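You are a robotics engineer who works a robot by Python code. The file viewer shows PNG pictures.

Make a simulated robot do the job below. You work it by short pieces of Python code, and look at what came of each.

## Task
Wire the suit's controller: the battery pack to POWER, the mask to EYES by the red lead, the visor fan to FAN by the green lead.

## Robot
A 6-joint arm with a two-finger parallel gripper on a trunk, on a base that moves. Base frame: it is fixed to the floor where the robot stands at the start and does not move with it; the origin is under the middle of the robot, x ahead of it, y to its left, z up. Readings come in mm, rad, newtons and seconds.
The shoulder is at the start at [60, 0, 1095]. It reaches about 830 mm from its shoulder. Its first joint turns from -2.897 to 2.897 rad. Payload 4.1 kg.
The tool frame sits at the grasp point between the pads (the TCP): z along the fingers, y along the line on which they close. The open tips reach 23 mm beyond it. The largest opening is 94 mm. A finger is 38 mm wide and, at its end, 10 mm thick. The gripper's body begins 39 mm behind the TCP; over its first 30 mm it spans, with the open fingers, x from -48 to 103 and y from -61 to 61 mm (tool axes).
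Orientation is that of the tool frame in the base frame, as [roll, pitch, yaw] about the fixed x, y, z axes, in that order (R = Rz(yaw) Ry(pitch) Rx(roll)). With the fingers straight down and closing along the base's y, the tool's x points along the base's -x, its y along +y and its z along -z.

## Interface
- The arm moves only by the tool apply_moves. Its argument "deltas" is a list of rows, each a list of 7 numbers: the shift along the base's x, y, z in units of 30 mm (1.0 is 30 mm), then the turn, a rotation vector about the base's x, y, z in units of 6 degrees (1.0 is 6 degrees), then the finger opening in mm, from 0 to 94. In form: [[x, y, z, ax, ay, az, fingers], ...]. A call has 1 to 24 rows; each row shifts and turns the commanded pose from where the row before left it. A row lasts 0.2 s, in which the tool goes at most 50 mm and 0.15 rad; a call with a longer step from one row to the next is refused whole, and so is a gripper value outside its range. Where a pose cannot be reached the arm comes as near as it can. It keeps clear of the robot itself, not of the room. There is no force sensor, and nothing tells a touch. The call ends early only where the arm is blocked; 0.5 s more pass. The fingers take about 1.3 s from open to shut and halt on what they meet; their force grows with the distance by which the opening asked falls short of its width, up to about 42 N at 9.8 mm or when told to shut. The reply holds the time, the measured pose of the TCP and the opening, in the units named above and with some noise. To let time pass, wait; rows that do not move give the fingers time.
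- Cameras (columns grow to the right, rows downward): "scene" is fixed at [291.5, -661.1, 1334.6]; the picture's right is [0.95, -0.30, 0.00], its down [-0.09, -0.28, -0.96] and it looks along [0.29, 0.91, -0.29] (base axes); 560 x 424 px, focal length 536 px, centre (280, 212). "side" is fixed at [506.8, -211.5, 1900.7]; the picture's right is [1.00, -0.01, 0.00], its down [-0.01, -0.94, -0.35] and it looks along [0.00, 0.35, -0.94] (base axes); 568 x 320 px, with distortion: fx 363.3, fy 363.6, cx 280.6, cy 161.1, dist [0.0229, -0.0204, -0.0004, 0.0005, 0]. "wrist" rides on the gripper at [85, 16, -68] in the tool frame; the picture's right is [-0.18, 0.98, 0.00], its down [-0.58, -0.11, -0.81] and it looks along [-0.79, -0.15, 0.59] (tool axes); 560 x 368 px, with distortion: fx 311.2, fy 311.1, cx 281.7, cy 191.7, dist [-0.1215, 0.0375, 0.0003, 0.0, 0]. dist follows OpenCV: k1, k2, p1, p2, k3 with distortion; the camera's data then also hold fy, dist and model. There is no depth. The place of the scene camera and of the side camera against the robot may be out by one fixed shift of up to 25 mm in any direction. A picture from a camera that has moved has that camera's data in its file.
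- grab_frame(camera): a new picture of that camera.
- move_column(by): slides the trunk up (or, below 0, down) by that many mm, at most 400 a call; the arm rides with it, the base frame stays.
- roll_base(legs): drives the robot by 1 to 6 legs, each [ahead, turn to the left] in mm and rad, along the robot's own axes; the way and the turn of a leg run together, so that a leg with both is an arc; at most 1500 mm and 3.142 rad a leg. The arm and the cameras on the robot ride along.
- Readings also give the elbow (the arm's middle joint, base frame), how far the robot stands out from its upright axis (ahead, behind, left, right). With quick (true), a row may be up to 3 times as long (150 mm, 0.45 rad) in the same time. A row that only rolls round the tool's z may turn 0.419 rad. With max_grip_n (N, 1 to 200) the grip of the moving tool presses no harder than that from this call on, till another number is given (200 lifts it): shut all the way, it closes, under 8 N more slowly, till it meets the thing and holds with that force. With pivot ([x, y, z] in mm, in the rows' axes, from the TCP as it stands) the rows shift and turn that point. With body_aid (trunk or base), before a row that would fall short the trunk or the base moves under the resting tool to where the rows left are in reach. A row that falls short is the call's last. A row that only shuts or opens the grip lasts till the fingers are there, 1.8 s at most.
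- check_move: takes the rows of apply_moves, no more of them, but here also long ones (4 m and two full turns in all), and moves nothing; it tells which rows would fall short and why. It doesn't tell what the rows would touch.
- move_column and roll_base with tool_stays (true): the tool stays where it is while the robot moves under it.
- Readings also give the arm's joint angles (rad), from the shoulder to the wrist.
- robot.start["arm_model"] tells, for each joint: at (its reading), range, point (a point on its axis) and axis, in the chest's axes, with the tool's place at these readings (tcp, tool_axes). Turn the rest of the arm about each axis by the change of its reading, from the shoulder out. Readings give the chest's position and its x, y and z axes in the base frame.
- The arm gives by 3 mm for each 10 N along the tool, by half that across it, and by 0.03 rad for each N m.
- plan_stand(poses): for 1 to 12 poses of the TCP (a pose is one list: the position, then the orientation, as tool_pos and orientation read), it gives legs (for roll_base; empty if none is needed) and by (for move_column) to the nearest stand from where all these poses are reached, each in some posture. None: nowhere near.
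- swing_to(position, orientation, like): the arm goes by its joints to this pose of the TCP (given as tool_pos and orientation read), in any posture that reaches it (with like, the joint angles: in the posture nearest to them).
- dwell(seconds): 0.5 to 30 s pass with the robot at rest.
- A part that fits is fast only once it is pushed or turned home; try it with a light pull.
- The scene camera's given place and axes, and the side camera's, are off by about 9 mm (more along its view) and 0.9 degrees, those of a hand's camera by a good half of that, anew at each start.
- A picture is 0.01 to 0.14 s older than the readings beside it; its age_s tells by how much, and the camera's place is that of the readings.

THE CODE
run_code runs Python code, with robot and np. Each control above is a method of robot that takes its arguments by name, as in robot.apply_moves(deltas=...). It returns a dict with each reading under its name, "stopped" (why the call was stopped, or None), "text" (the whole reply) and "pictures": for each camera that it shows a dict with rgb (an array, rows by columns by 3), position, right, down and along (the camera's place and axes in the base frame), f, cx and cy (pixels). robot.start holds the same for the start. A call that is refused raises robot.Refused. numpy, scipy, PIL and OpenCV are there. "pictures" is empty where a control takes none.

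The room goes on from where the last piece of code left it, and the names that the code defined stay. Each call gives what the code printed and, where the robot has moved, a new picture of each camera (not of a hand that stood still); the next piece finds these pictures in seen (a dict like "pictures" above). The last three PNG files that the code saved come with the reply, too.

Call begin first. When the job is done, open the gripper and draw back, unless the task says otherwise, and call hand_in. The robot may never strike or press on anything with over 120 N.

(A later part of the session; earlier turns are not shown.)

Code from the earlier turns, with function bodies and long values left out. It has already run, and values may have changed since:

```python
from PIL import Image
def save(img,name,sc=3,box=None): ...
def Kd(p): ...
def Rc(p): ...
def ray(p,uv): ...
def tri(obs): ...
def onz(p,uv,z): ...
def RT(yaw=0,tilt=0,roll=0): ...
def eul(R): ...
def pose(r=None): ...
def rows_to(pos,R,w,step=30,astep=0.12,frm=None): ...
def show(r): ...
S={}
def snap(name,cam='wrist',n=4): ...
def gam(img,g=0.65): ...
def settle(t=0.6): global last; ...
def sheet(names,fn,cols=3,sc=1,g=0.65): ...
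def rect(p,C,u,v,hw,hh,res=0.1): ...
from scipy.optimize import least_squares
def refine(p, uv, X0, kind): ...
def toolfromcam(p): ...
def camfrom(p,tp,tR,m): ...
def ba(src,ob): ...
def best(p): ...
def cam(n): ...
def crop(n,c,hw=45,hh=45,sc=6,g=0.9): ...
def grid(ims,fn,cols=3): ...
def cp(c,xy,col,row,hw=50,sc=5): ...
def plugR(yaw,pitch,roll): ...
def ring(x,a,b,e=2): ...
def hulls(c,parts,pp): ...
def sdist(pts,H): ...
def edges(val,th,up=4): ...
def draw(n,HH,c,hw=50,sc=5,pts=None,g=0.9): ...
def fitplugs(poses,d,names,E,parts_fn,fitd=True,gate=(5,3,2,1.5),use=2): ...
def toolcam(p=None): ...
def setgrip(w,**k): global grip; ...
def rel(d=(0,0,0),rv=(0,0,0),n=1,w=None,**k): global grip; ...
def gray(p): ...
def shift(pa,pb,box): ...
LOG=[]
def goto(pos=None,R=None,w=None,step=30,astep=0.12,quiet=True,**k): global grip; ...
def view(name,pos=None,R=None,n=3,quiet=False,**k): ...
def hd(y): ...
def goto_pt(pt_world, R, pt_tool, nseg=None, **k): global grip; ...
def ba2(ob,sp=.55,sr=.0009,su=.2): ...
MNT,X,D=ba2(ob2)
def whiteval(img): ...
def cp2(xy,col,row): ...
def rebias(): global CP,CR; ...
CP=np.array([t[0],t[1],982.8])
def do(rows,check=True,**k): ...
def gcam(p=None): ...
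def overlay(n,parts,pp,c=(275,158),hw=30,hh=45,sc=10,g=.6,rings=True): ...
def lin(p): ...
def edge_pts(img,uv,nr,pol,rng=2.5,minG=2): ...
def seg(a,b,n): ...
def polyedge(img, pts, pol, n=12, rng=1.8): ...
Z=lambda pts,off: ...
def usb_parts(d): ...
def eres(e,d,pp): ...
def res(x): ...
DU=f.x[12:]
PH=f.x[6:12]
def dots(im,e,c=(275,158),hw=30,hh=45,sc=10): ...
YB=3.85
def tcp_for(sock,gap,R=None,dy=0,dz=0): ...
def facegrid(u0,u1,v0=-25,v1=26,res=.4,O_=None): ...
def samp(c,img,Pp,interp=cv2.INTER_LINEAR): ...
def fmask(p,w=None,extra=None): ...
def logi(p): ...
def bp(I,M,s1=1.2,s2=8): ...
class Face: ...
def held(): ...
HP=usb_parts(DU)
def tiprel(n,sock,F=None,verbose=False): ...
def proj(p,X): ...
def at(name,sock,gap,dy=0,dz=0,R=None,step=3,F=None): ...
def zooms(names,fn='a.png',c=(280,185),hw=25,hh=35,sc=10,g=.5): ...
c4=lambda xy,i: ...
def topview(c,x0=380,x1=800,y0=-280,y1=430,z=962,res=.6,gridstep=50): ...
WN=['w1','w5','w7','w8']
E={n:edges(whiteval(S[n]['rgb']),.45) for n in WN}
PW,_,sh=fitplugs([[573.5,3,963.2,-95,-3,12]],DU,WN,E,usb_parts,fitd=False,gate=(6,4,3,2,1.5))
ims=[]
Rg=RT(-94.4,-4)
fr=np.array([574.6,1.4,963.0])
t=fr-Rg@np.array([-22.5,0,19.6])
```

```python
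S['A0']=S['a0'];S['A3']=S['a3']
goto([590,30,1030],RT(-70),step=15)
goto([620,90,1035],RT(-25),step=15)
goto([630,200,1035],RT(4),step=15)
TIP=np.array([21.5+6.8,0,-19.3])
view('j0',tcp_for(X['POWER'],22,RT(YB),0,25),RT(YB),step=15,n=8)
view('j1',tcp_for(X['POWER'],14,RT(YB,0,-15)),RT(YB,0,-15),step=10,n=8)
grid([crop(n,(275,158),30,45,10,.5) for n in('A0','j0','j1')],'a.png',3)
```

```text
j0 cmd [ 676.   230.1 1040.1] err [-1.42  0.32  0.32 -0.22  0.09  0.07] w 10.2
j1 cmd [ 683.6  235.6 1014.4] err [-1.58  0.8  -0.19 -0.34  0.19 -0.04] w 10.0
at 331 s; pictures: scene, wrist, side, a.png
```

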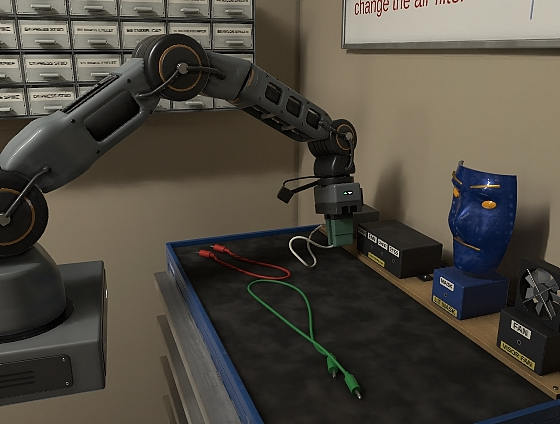

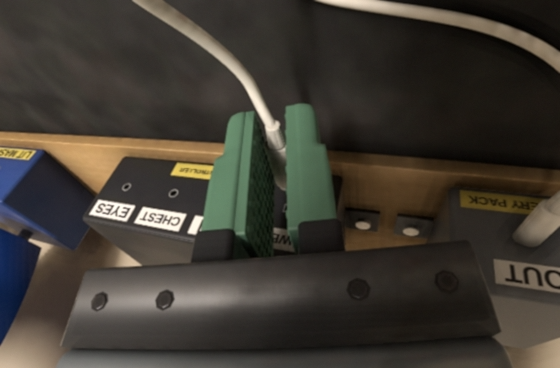

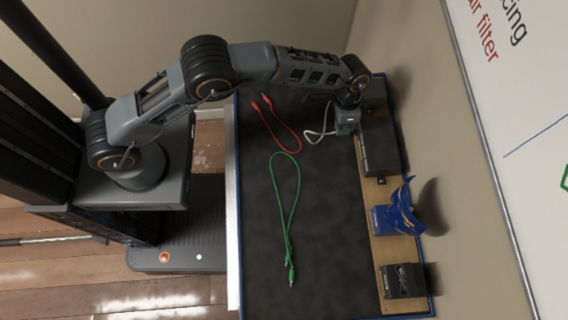

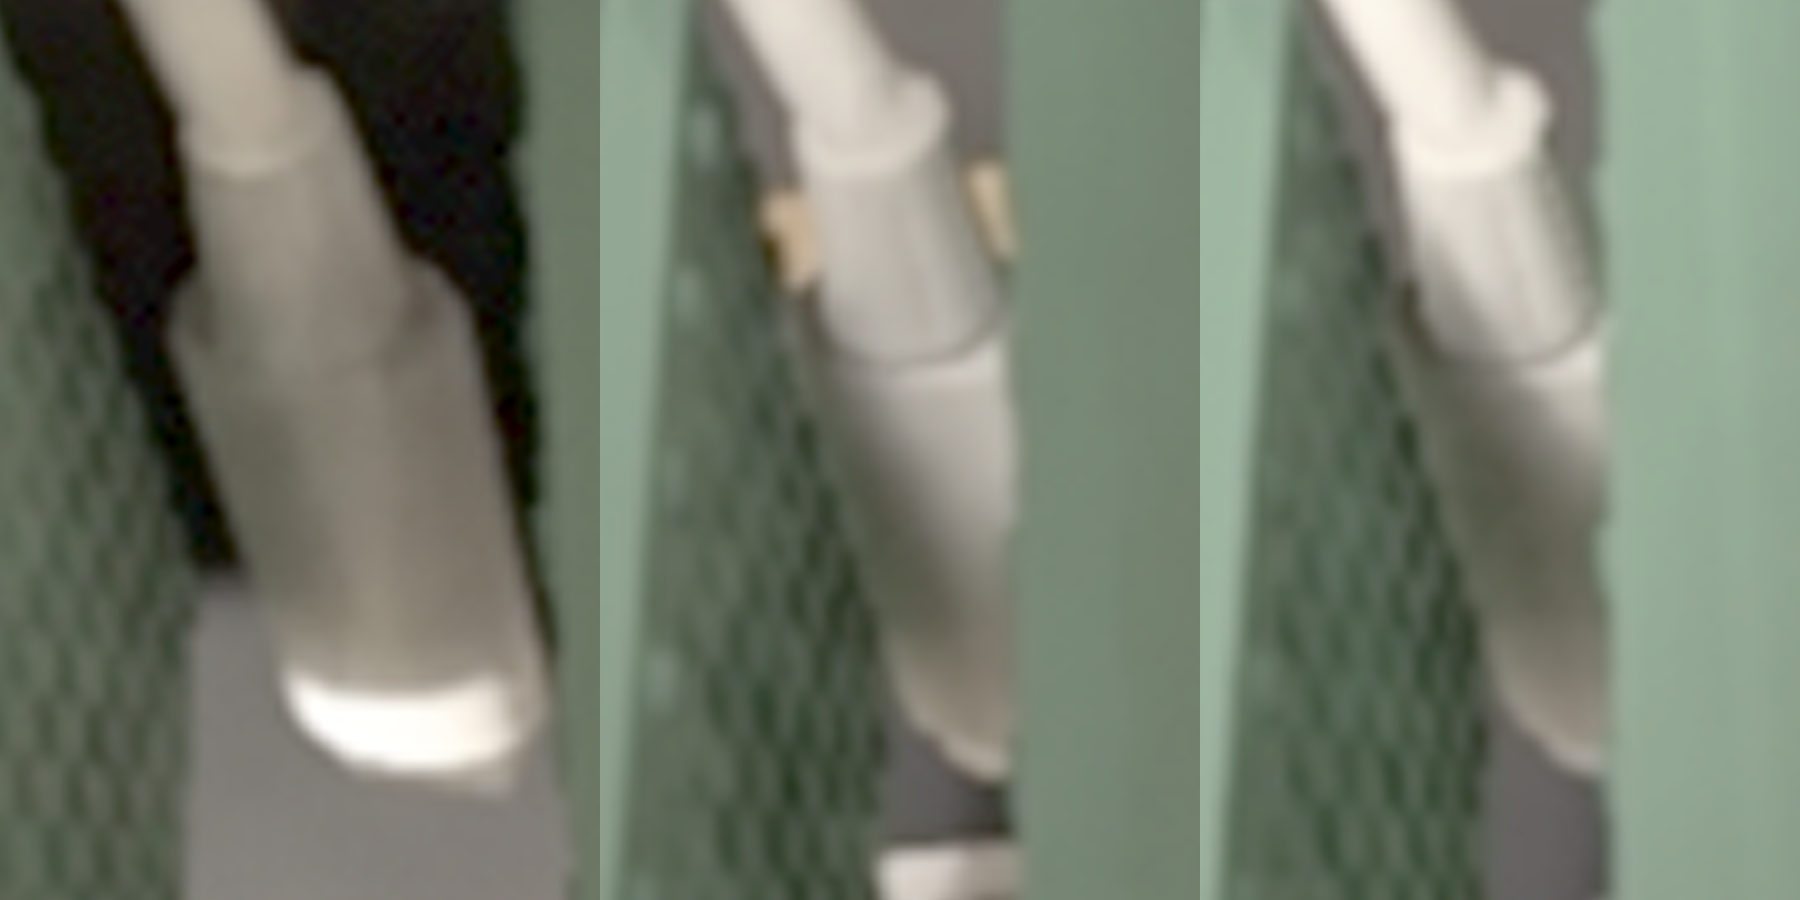

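```python
iA,ij0,ij1=[np.log(lin(S[n])+10)*60 for n in('A0','j0','j1')]
eA={'body':np.r_[polyedge(iA,Z([(175,345),(235,540)],0),1,8),polyedge(iA,Z([(475,320),(540,640)],0),-1),polyedge(iA,Z([(282,690),(305,738),(350,765)],0),1,5),polyedge(iA,Z([(190,275),(173,295),(170,325)],0),1,4),polyedge(iA,Z([(425,262),(455,280),(470,305)],0),-1,4),polyedge(iA,Z([(548,680),(545,715),(525,748)],0),-1,4)],
'rel':np.r_[polyedge(iA,Z([(182,150),(196,250)],0),1,5),polyedge(iA,Z([(310,66),(335,85),(400,235)],0),-1,8)],
'shell':polyedge(iA,Z([(400,783),(495,796)],0),1,6)}
e0_={'body':np.r_[polyedge(ij0,Z([(790,340),(880,660)],600),1,10),polyedge(ij0,Z([(893,700),(915,735),(940,757)],600),1,5)],
'rel':np.r_[polyedge(ij0,Z([(795,140),(803,185)],600),1,3),polyedge(ij0,Z([(915,68),(942,85),(952,120)],600),-1,5)],'shell':polyedge(ij0,Z([(955,765),(995,780)],600),1,4)}
e1_={'body':np.r_[polyedge(ij1,Z([(1392,340),(1478,640)],1200),1,10),polyedge(ij1,Z([(1490,690),(1512,730),(1540,755)],1200),1,5)],
'rel':np.r_[polyedge(ij1,Z([(1392,140),(1408,230)],1200),1,4),polyedge(ij1,Z([(1515,64),(1542,80),(1553,115)],1200),-1,5)],'shell':polyedge(ij1,Z([(1555,763),(1592,778)],1200),1,4)}
def res(x):
    a,b,c=x[:6],x[6:12],x[12:]
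    r=[eres(eA,DU,a)/.2,eres(e0_,DU,b)/.3,eres(e1_,DU,c)/.3,[(a[2]+19.1)/.4,a[4]/2]]
    for q in(b,c): r.append([(q[0]-a[0])/.2,q[3]/.3,(q[4]-a[4])/1,(q[1]+.05)/.15])
    return np.concatenate(r)
f=least_squares(res,np.r_[21.5,-.5,-19,0,0,15,21.5,0,-19,0,0,20,21.5,0,-19,0,0,20],loss='soft_l1')
print(f.x.reshape(3,6).round(2),np.sqrt(np.diag(np.linalg.inv(f.jac.T@f.jac))).round(2))
grid([dots(overlay(n,HP,q,g=.5),e) for n,q,e in zip(('A0','j0','j1'),f.x.reshape(3,6),(eA,e0_,e1_))],'a.png',3)
```

```text
[[ 18.89  -0.17 -17.06  -0.74  -2.23  12.94]
 [ 18.98   0.07 -16.68  -0.69  -1.72  23.9 ]
 [ 18.96   0.06 -16.96  -0.69  -1.85  24.25]] [0.42 0.07 0.3  0.16 0.45 1.   0.46 0.14 0.42 0.25 0.43 3.03 0.46 0.14 0.41 0.27 0.41 2.73]
at 331 s; pictures: a.png
```

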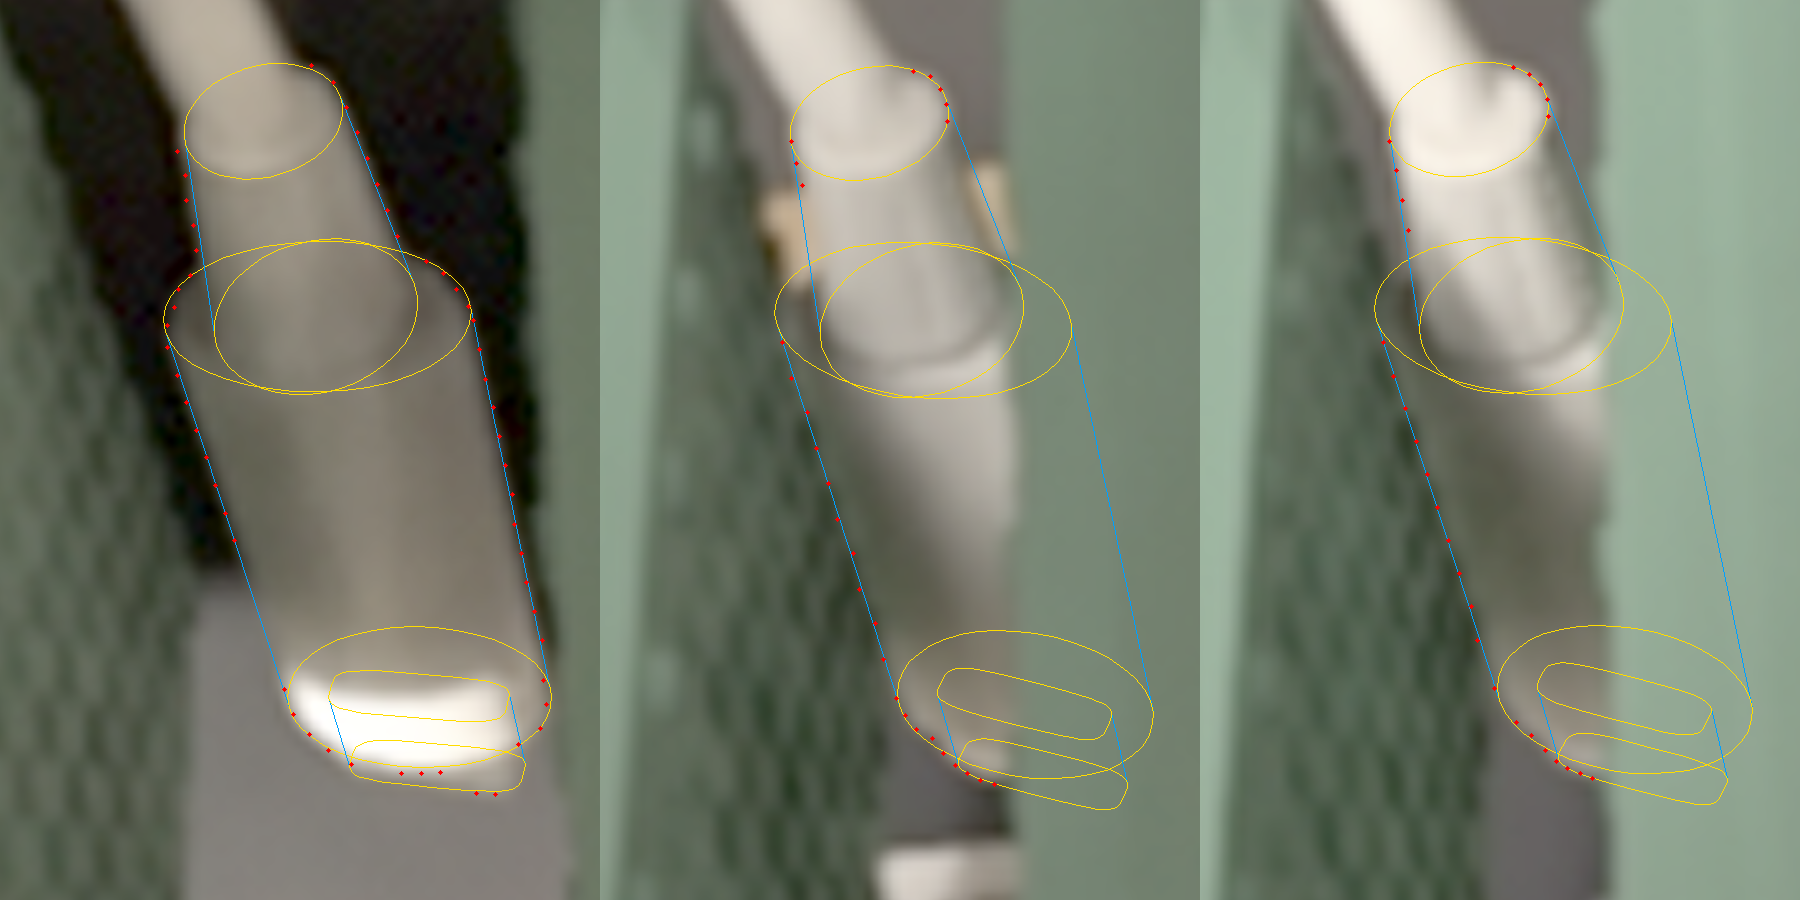

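```python
FP=[-21.5,0,19]
goto_pt(np.array([680,215,1005.]),RT(-5,0,-20),FP,step=15)
goto_pt(np.array([672,165,990.]),RT(-25,0,-26),FP,step=15)
goto_pt(np.array([672,165,971.]),RT(-25,1,-26),FP,step=5)
view('p0');setgrip(17);view('p1')
goto(CP+[0,0,25],step=8)
view('w1',[650,175,1005],RT(-25),w=60)
view('w5',[660,170,1005],RT(55))
view('w7',[660,170,1010],RT(-105))
grid([crop(n,(280,130),90,70,4,1) for n in ('p1','w1','w5','w7')],'a.png',2)
```

```text
p0 cmd [655.8 181.8 987.7] err [-1.89  0.72  0.68  0.01  0.18 -0.23] w 10.0
p1 cmd [655.8 181.8 987.7] err [-2.75  0.56  1.63 -0.05  0.35 -0.07] w 16.8
w1 cmd [ 650.  175. 1005.] err [-1.49 -0.61 -0.19 -0.01  0.14 -0.28] w 59.5
w5 cmd [ 660.  170. 1005.] err [-0.87  0.57 -0.26 -0.08  0.12  0.08] w 59.5
w7 cmd [ 660.  170. 1010.] err [-2.58 -0.36 -0.66  0.28  0.2  -0.14] w 59.5
at 348 s; pictures: scene, wrist, side, a.png
```

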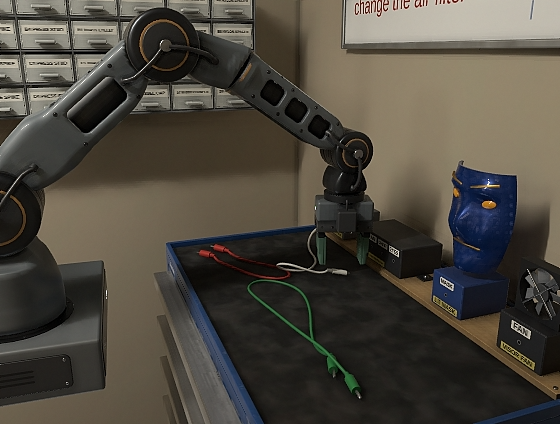

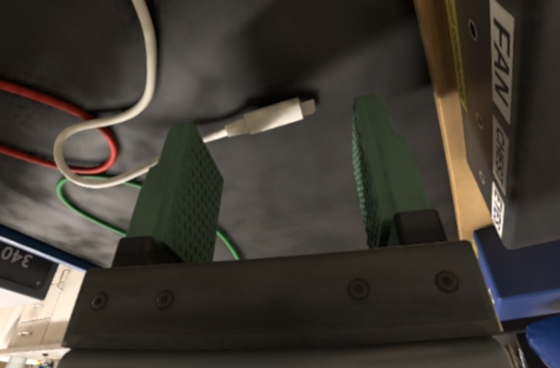

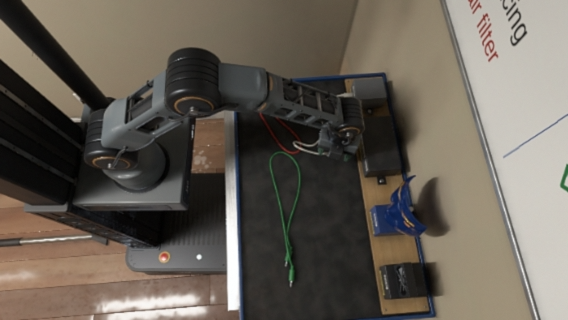

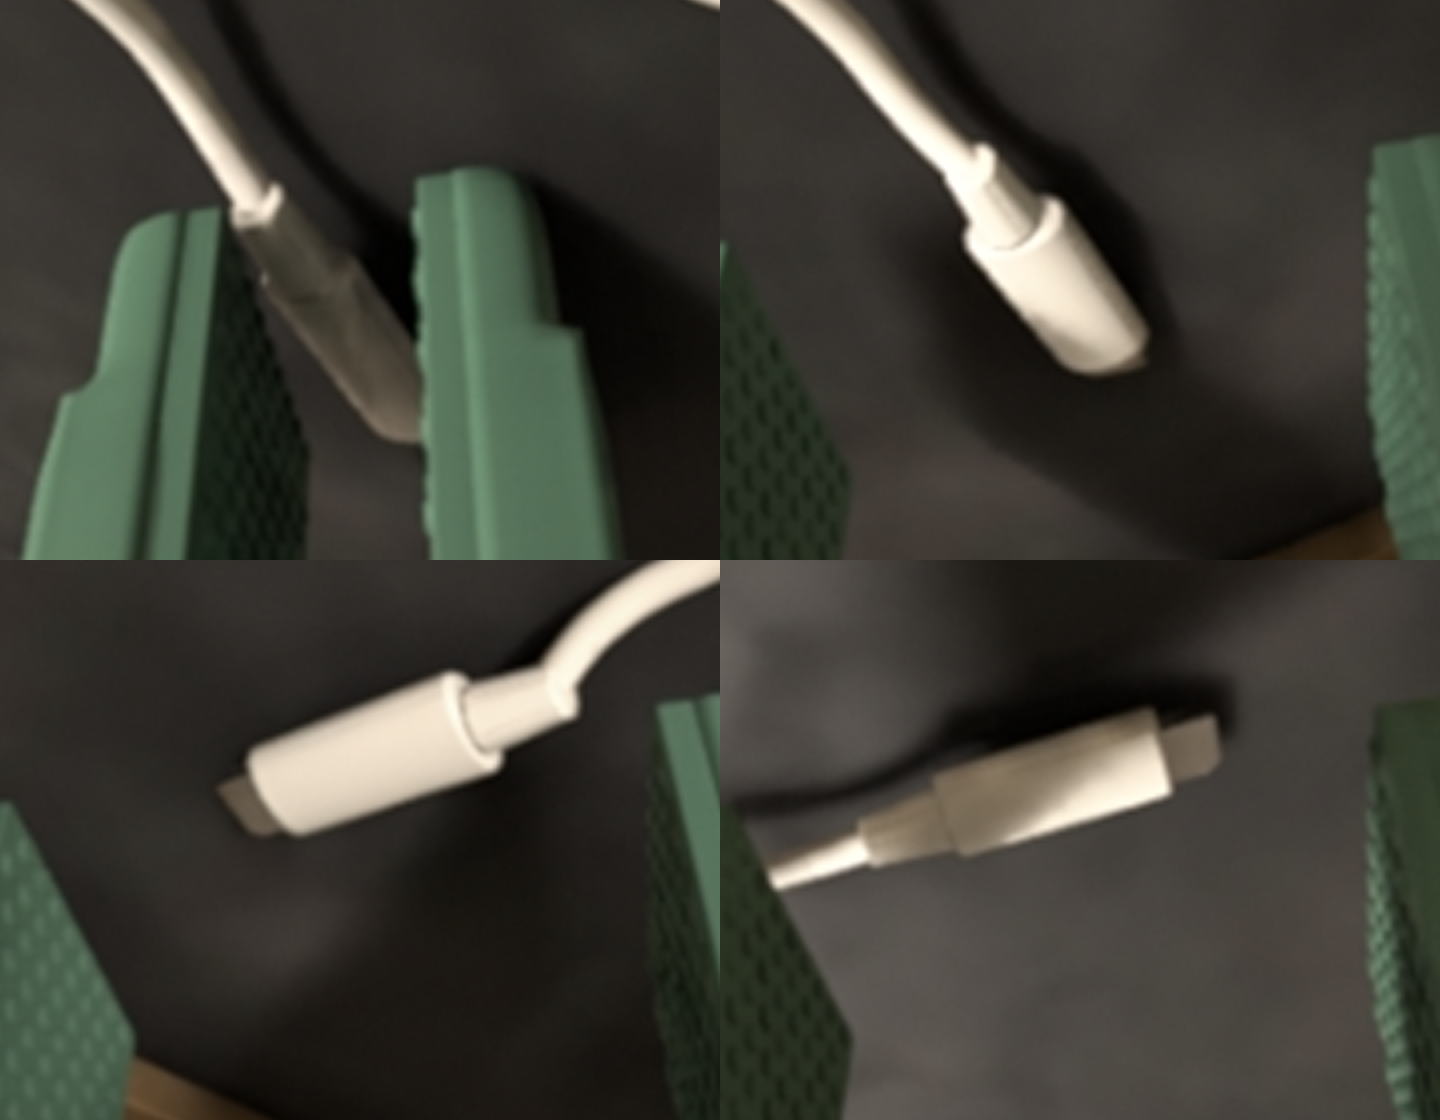

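```python
WN=['w1','w5','w7']
E={n:edges(whiteval(S[n]['rgb']),.45) for n in WN}
tl=tri([(cam('w1'),c4((970,168),1)),(cam('w5'),c4((560,690),2)),(cam('w7'),c4((866,843),3))]);fr=tri([(cam('w5'),c4((270,792),2)),(cam('w7'),c4((1163,750),3))]);print(tl,fr)
v=fr[0]-tl[0];v/=np.linalg.norm(v)
PW,_,sh=fitplugs([[*fr[0],np.degrees(np.arctan2(v[1],v[0])),np.degrees(np.arcsin(v[2])),0]],DU,WN,E,usb_parts,fitd=False,gate=(4,3,2,1.5))
ims=[]
for j,n in enumerate(WN):
    HH=[H+sh[j] for H in hulls(cam(n),usb_parts(DU),PW[0])];ims.append(draw(n,HH,HH[0].mean(0),50,5))
grid(ims,'a.png',3)
```

```text
(array([632.3, 175.1, 956.5]), [[-3.2, -1.4], [-9.2, 4.0], [-7.0, -1.4]]) (array([668.4, 166.3, 947.6]), [[-7.2, 2.2], [-7.3, -1.8]])
rms 0.75
[[669.5 169.8 954.7  -5.2  -3.7  19.2]] [25.72  6.11  3.83  2.06 10.47  3.99  2.9   5.69] [[0.1, 0.5], [0.6, -0.4], [0.2, -0.1]]
at 348 s; pictures: a.png
```

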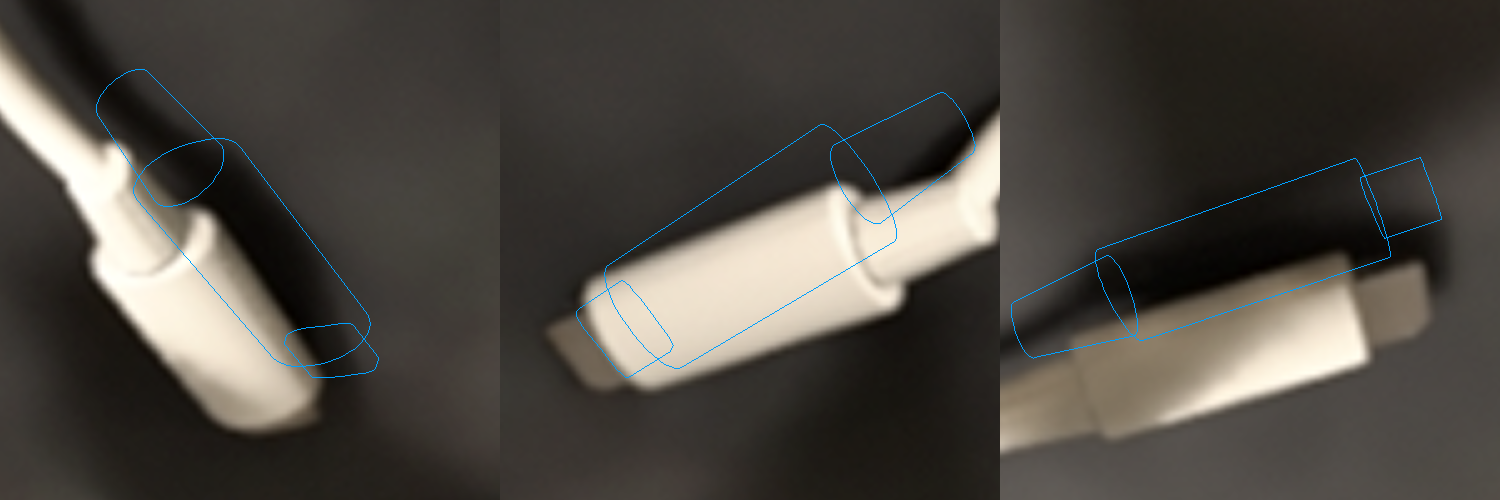

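```python
c4=lambda xy,i:(280-90+(xy[0]-(i%2)*720)/4,130-70+(xy[1]-(i//2)*560)/4)
tl=tri([(cam('w1'),c4((970,168),1)),(cam('w5'),c4((560,690),2)),(cam('w7'),c4((866,843),3))]);fr=tri([(cam('w5'),c4((270,792),2)),(cam('w7'),c4((1163,750),3))]);print(tl,fr)
v=fr[0]-tl[0];v/=np.linalg.norm(v)
PW,_,sh=fitplugs([[*fr[0],np.degrees(np.arctan2(v[1],v[0])),np.degrees(np.arcsin(v[2])),0]],DU,WN,E,usb_parts,fitd=False,gate=(4,3,2,1.5))
ims=[]
for j,n in enumerate(WN):
    HH=[H+sh[j] for H in hulls(cam(n),usb_parts(DU),PW[0])];ims.append(draw(n,HH,HH[0].mean(0),50,5))
grid(ims,'a.png',3)
```

```text
(array([632. , 173. , 970.1]), [[0.7, -0.2], [1.7, -0.5], [1.6, 0.6]]) (array([666.8, 165.2, 962.9]), [[1.9, -0.5], [1.8, 0.6]])
rms 0.44
[[667.4 164.6 961.6 -12.6 -11.2   4.3]] [25.72  6.11  3.83  2.06 10.47  3.99  2.9   5.69] [[-0.8, 0.4], [2.4, 2.2], [-4.2, 0.8]]
at 348 s; pictures: a.png
```

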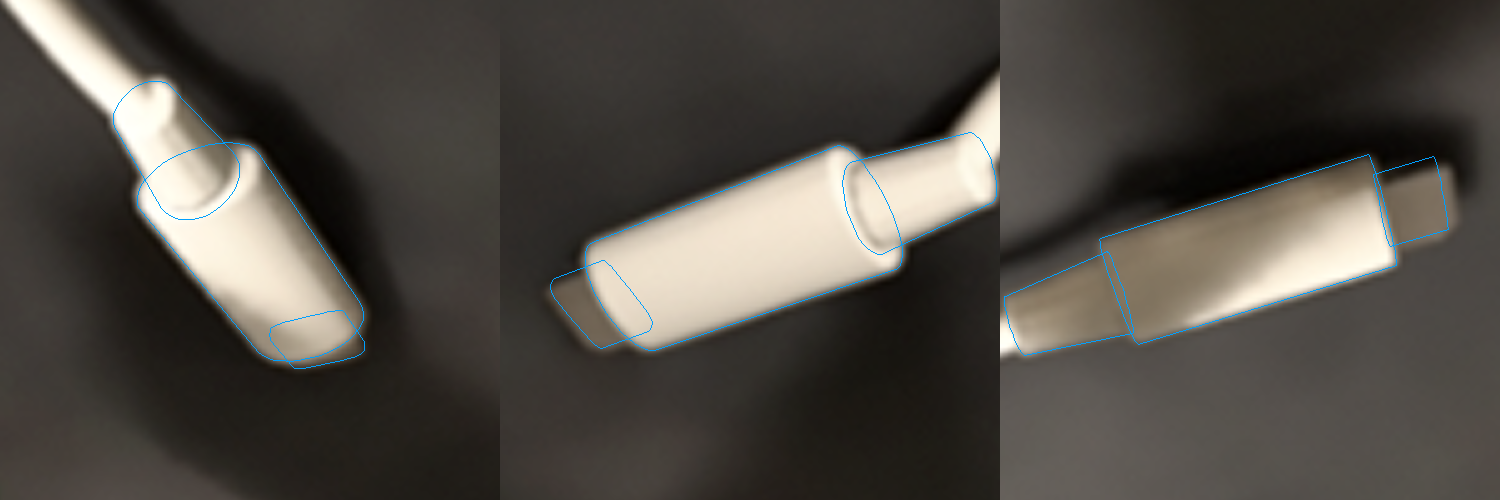

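```python
rebias()
Rg=RT(-12.6,-11,1.5);fr=np.array([667.1,164.9,963.5]);t=fr-Rg@np.array([-22,0,18.7]);print(t,(t+Rg@[-19,-16,23])[2])
goto([t[0],t[1],1005],RT(-50));goto([t[0],t[1],1005],Rg);setgrip(22,max_grip_n=15);settle(.5)
view('a0',[t[0],t[1],986.3],step=5,n=6)
setgrip(0,max_grip_n=15);view('a1')
view('a2',CP+[0,0,8],step=3)
setgrip(0,max_grip_n=26);view('a3',CP+[0,0,10],step=4,n=6)
grid([overlay('a0',HP,PH),overlay('a1',HP,PH),overlay('a3',HP,PH)],'a.png',3)
```

```text
bias [-1.42  0.34  0.03 -0.07  0.18  0.03]
[649.39851851 168.35516108 986.04793594] 959.4417404628973
a0 cmd [649.4 168.4 986.3] err [-0.92  0.59  0.06  0.13  0.19 -0.05] w 22.7
a1 cmd [649.4 168.4 986.3] err [-0.91  0.9   0.03  0.11  0.19 -0.05] w 11.0
a2 cmd [649.4 168.4 994.3] err [-0.54  0.   -0.21  0.08  0.19 -0.11] w 11.0
a3 cmd [ 649.4  168.4 1004.3] err [-0.23  0.98 -0.16  0.07  0.19 -0.08] w 10.5
at 365 s; pictures: scene, wrist, side, a.png
```

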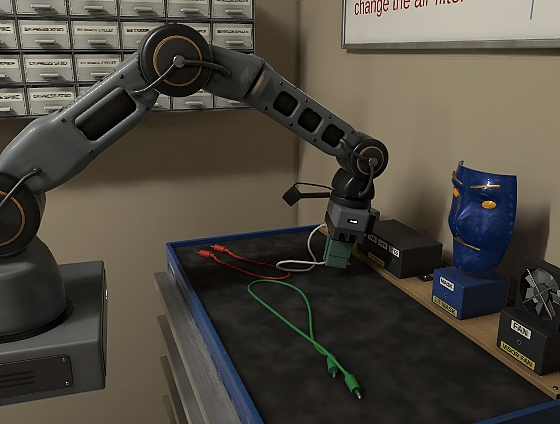

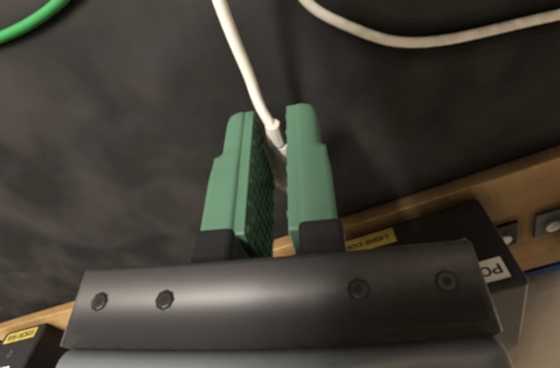

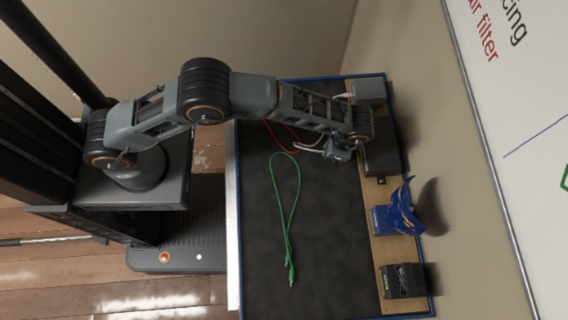

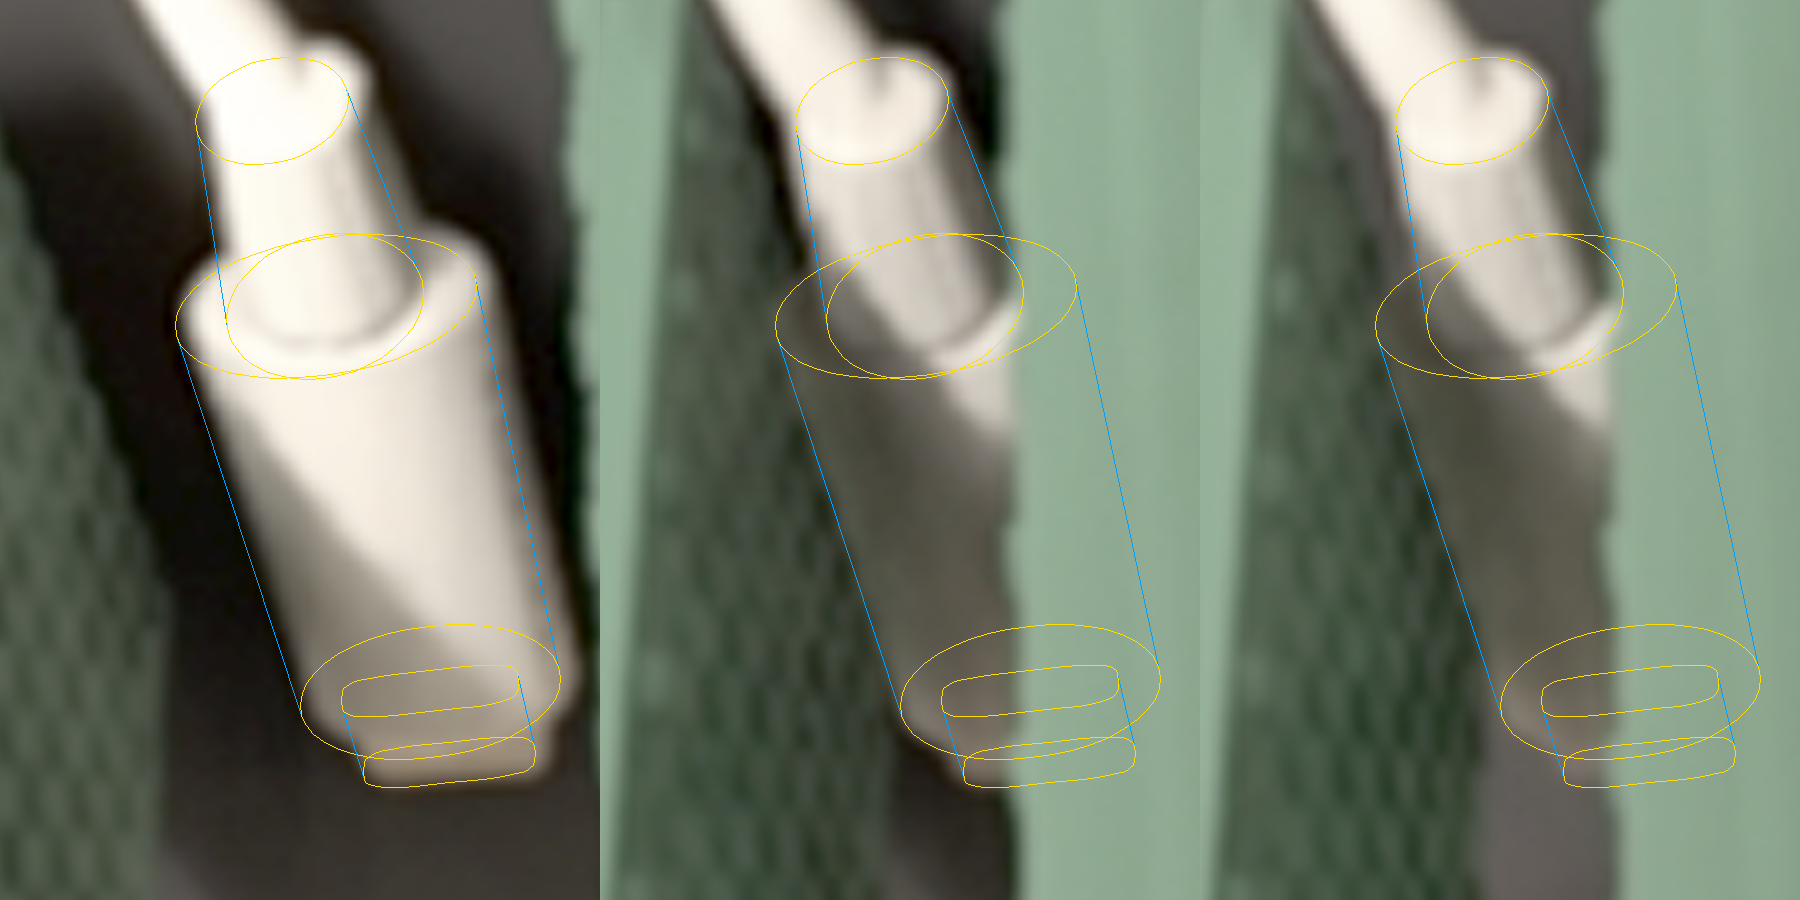

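```python
TIP=np.array([22.2+6.4,0,-19.9]);off=np.zeros(3)
goto([665,200,1025],RT(YB),step=12)
e=at('i0',X['POWER'],10,step=10)
off=off-(e-[-10,0,0])*[1,1,1];print(off)
e=at('i1',X['POWER'],2)
zooms(['i0','i1'])
```

```text
i0 tip-sock [-10.47  -0.47  -0.55] true-cmd [-0.32 -0.43 -0.34] ypr [-0.12  0.42  0.04] ncc 0.92 w 10.5
[0.4730082  0.46869428 0.54840658]
i1 tip-sock [-2.1   0.17  0.24] true-cmd [-0.42 -0.28 -0.09] ypr [-0.09  0.44  0.06] ncc 0.92 w 10.5
at 369 s; pictures: scene, wrist, side, a.png
```

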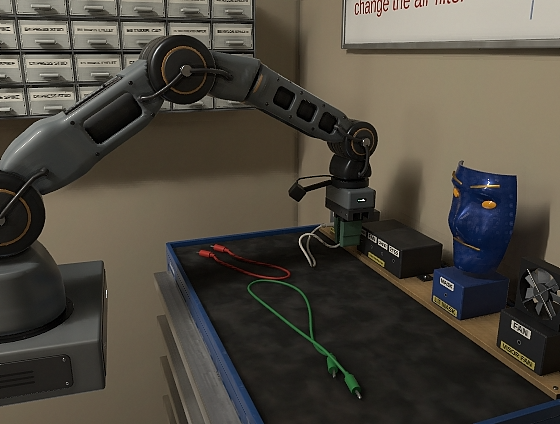

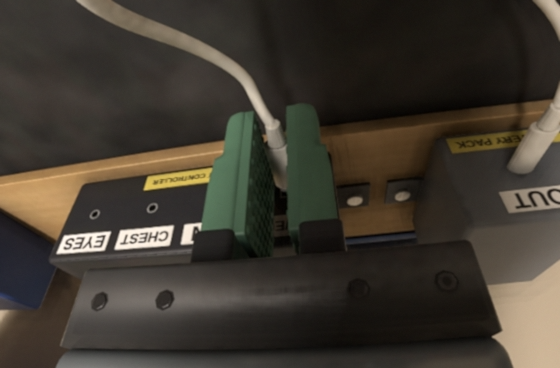

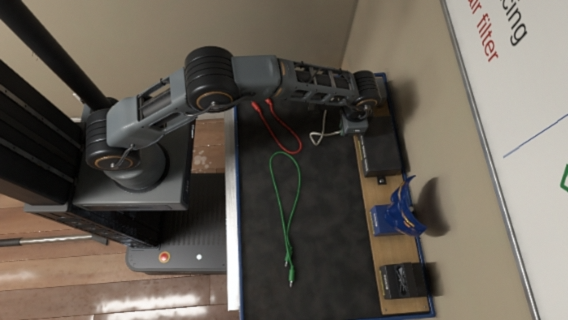

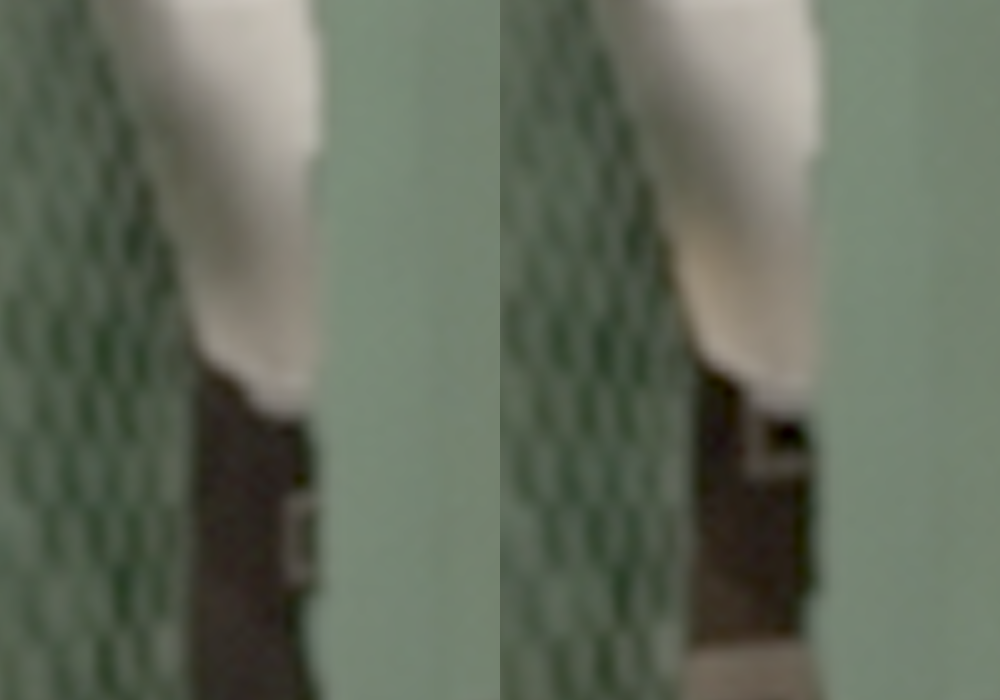

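```python
off=off+[0,-.3,-.3]
for k,g in enumerate((-1,-3,-5,-7,-9,-11,-12.5)):
    e=at('i%d'%(k+2),X['POWER'],g)
    if -g-e[0]>3.6 and e[0]<3: print('blocked');break
zooms(['i2','i4','i6','i%d'%(k+2)],c=(280,165),hw=20,hh=55,sc=9)
```

```text
i2 tip-sock [ 0.89  0.21 -0.04] true-cmd [-0.5   0.04 -0.17] ypr [-0.07  0.23  0.09] ncc 0.92 w 10.4
i3 tip-sock [ 2.35  0.22 -0.09] true-cmd [-0.97 -0.07 -0.11] ypr [0.12 0.46 0.19] ncc 0.92 w 10.4
i4 tip-sock [ 3.49  0.19 -0.13] true-cmd [-1.81  0.13 -0.12] ypr [-0.25  0.52  0.05] ncc 0.92 w 10.4
i5 tip-sock [ 3.82  0.17 -0.14] true-cmd [-3.5   0.06 -0.18] ypr [-0.17  0.43  0.09] ncc 0.92 w 10.4
i6 tip-sock [ 4.39  0.16 -0.15] true-cmd [-4.82  0.02 -0.02] ypr [-0.18  0.75  0.18] ncc 0.92 w 10.4
i7 tip-sock [ 5.53  0.01 -0.18] true-cmd [-5.66 -0.   -0.02] ypr [-0.2   0.82 -0.17] ncc 0.92 w 10.4
i8 tip-sock [ 6.94 -0.06 -0.25] true-cmd [-5.66 -0.15  0.04] ypr [-0.15  1.08 -0.02] ncc 0.93 w 10.4
at 380 s; pictures: scene, wrist, side, a.png
```

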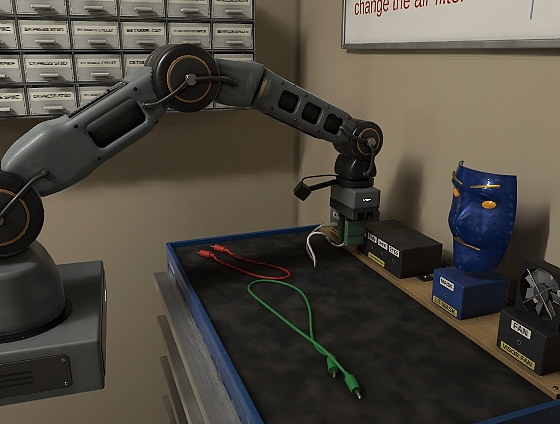

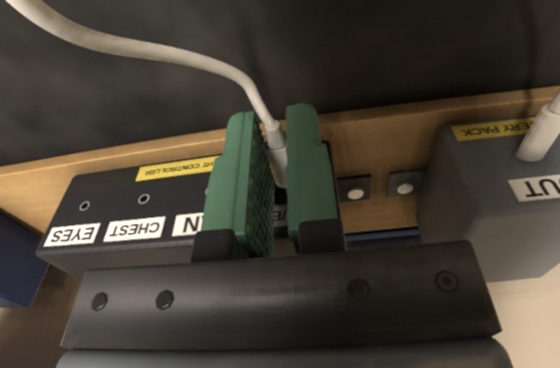

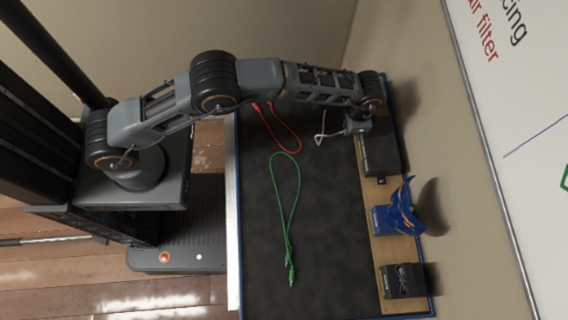

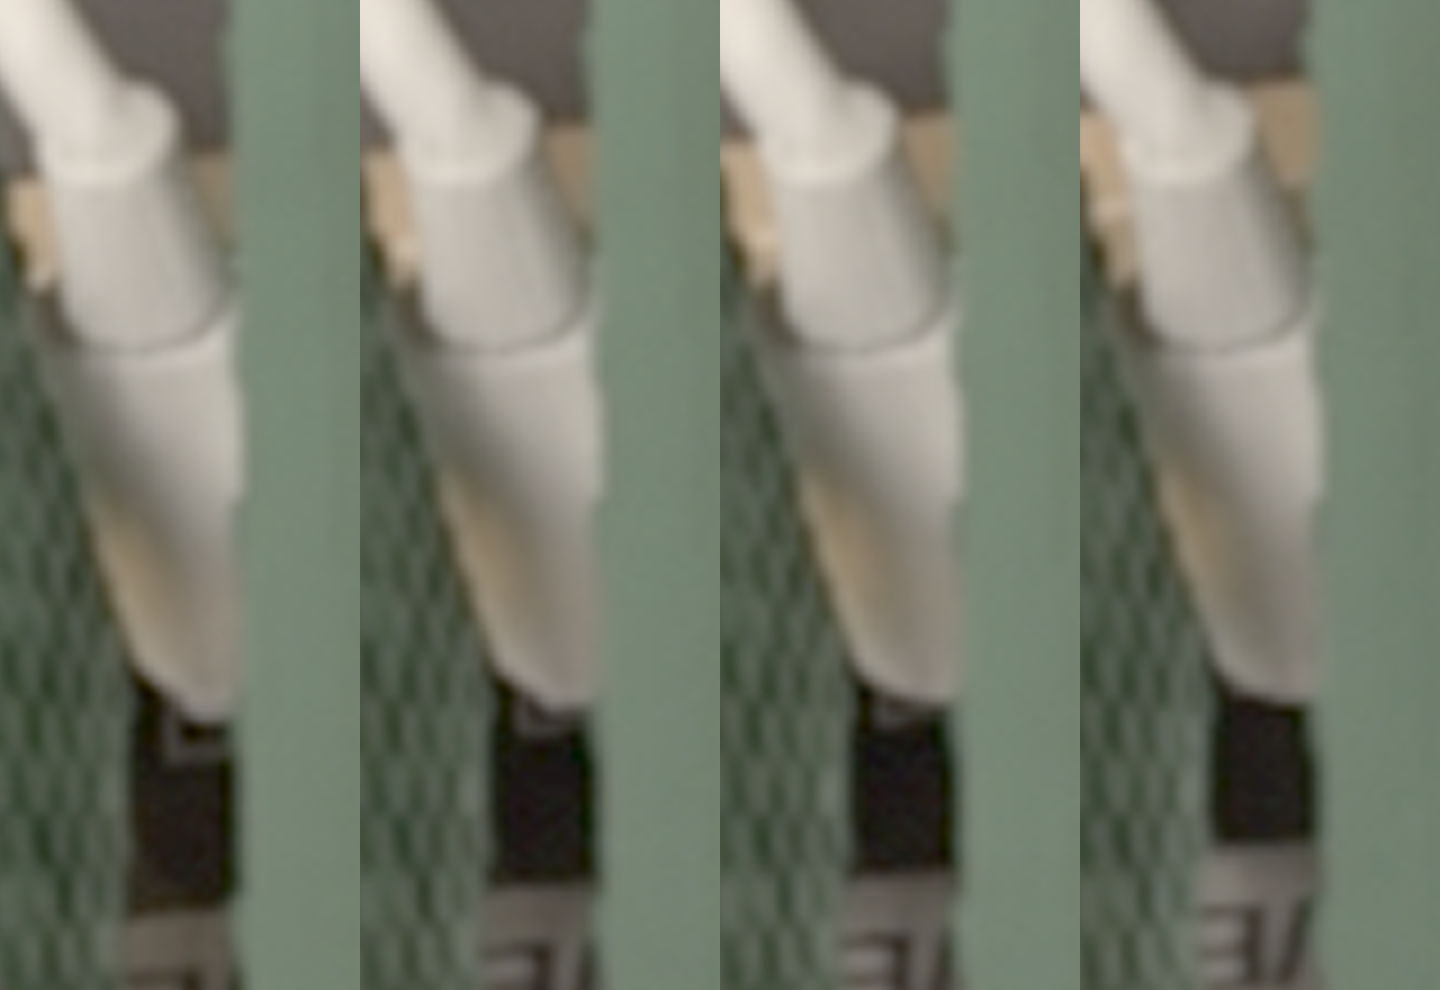

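```python
for k,g in enumerate((-14,-15.2)):
    e=at('i%d'%(k+9),X['POWER'],g)
e=at('i11',X['POWER'],-8)
zooms(['i8','i9','i10','i11'],c=(280,165),hw=20,hh=55,sc=9)
```

```text
i9 tip-sock [ 8.05 -0.02 -0.3 ] true-cmd [-6.04 -0.02 -0.02] ypr [-0.25  1.08 -0.11] ncc 0.93 w 10.4
i10 tip-sock [ 8.32  0.03 -0.41] true-cmd [-6.91  0.04 -0.04] ypr [-0.27  1.25 -0.13] ncc 0.93 w 10.4
i11 tip-sock [ 8.31 -0.01 -0.28] true-cmd [-0.06 -0.09 -0.38] ypr [-0.18  0.3   0.  ] ncc 0.93 w 10.4
at 383 s; pictures: scene, wrist, side, a.png
```

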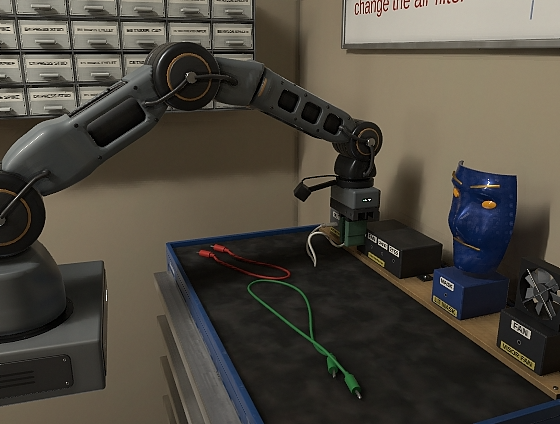

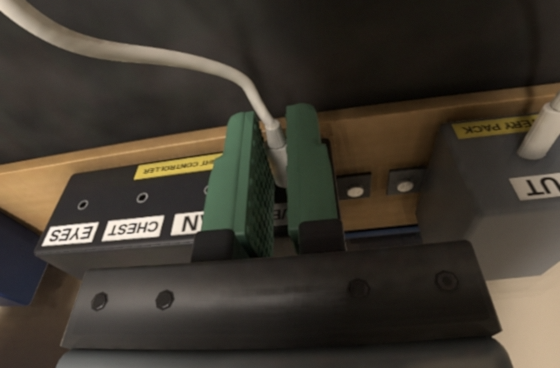

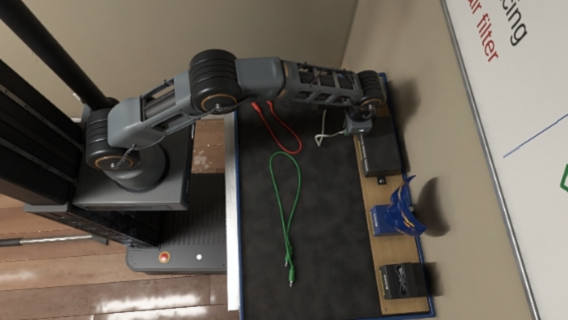

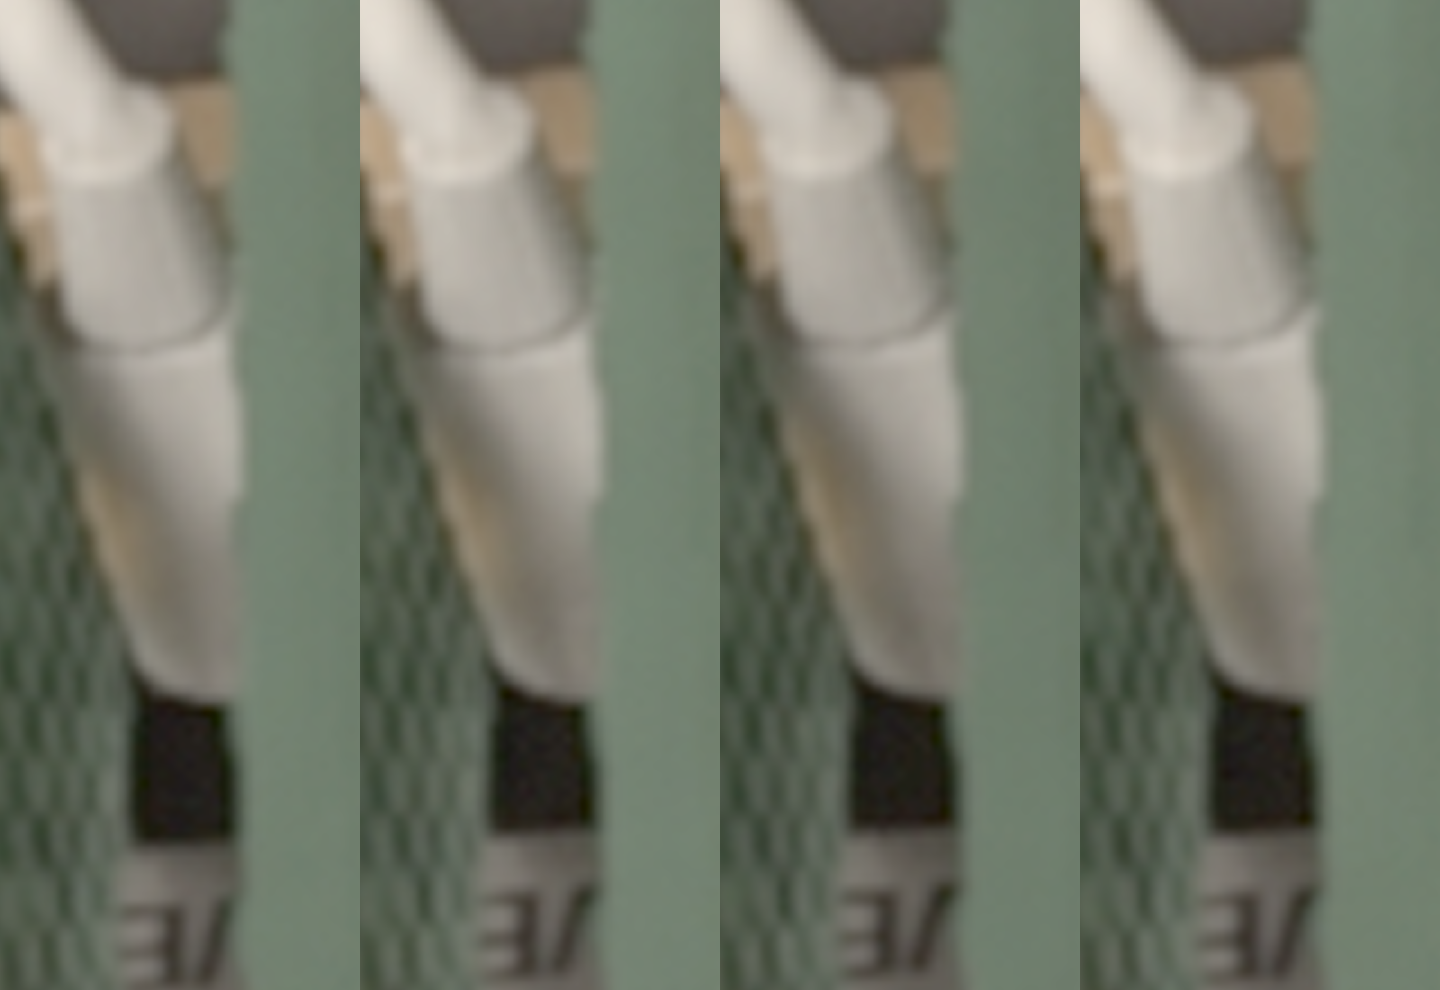

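```python
e=at('i12',X['POWER'],-6);e=at('i13',X['POWER'],-8.3)
LOG.clear()
setgrip(26);view('rel1');goto(CP+[-3,0,32],step=10)
view('v1',[680,250,1050],RT(60,-10),w=70)
view('v2',[670,325,1055],RT(-50,-10))
grid([crop(n,proj(cam(n),[X[k]])[0],50,50,6,.6) for n,k in(('v1','POWER'),('v1','OUT'),('v2','POWER'),('v2','OUT'))],'a.png',2)
```

```text
i12 tip-sock [ 8.24  0.03 -0.27] true-cmd [ 1.78 -0.02 -0.5 ] ypr [-0.23  0.04 -0.02] ncc 0.93 w 10.4
i13 tip-sock [ 8.23  0.   -0.28] true-cmd [-0.44 -0.05 -0.38] ypr [-0.22  0.31 -0.02] ncc 0.93 w 10.4
rel1 cmd [ 706.4  232.3 1015.9] err [-0.71  0.26  1.29 -0.01  0.33 -0.21] w 26.6
v1 cmd [ 680.  250. 1050.] err [-0.66  0.05  0.15  0.05  0.32 -0.09] w 70.1
v2 cmd [ 670.  325. 1055.] err [-0.55 -1.07 -0.64  0.35  0.04 -0.15] w 70.1
at 394 s; pictures: scene, wrist, side, a.png
```

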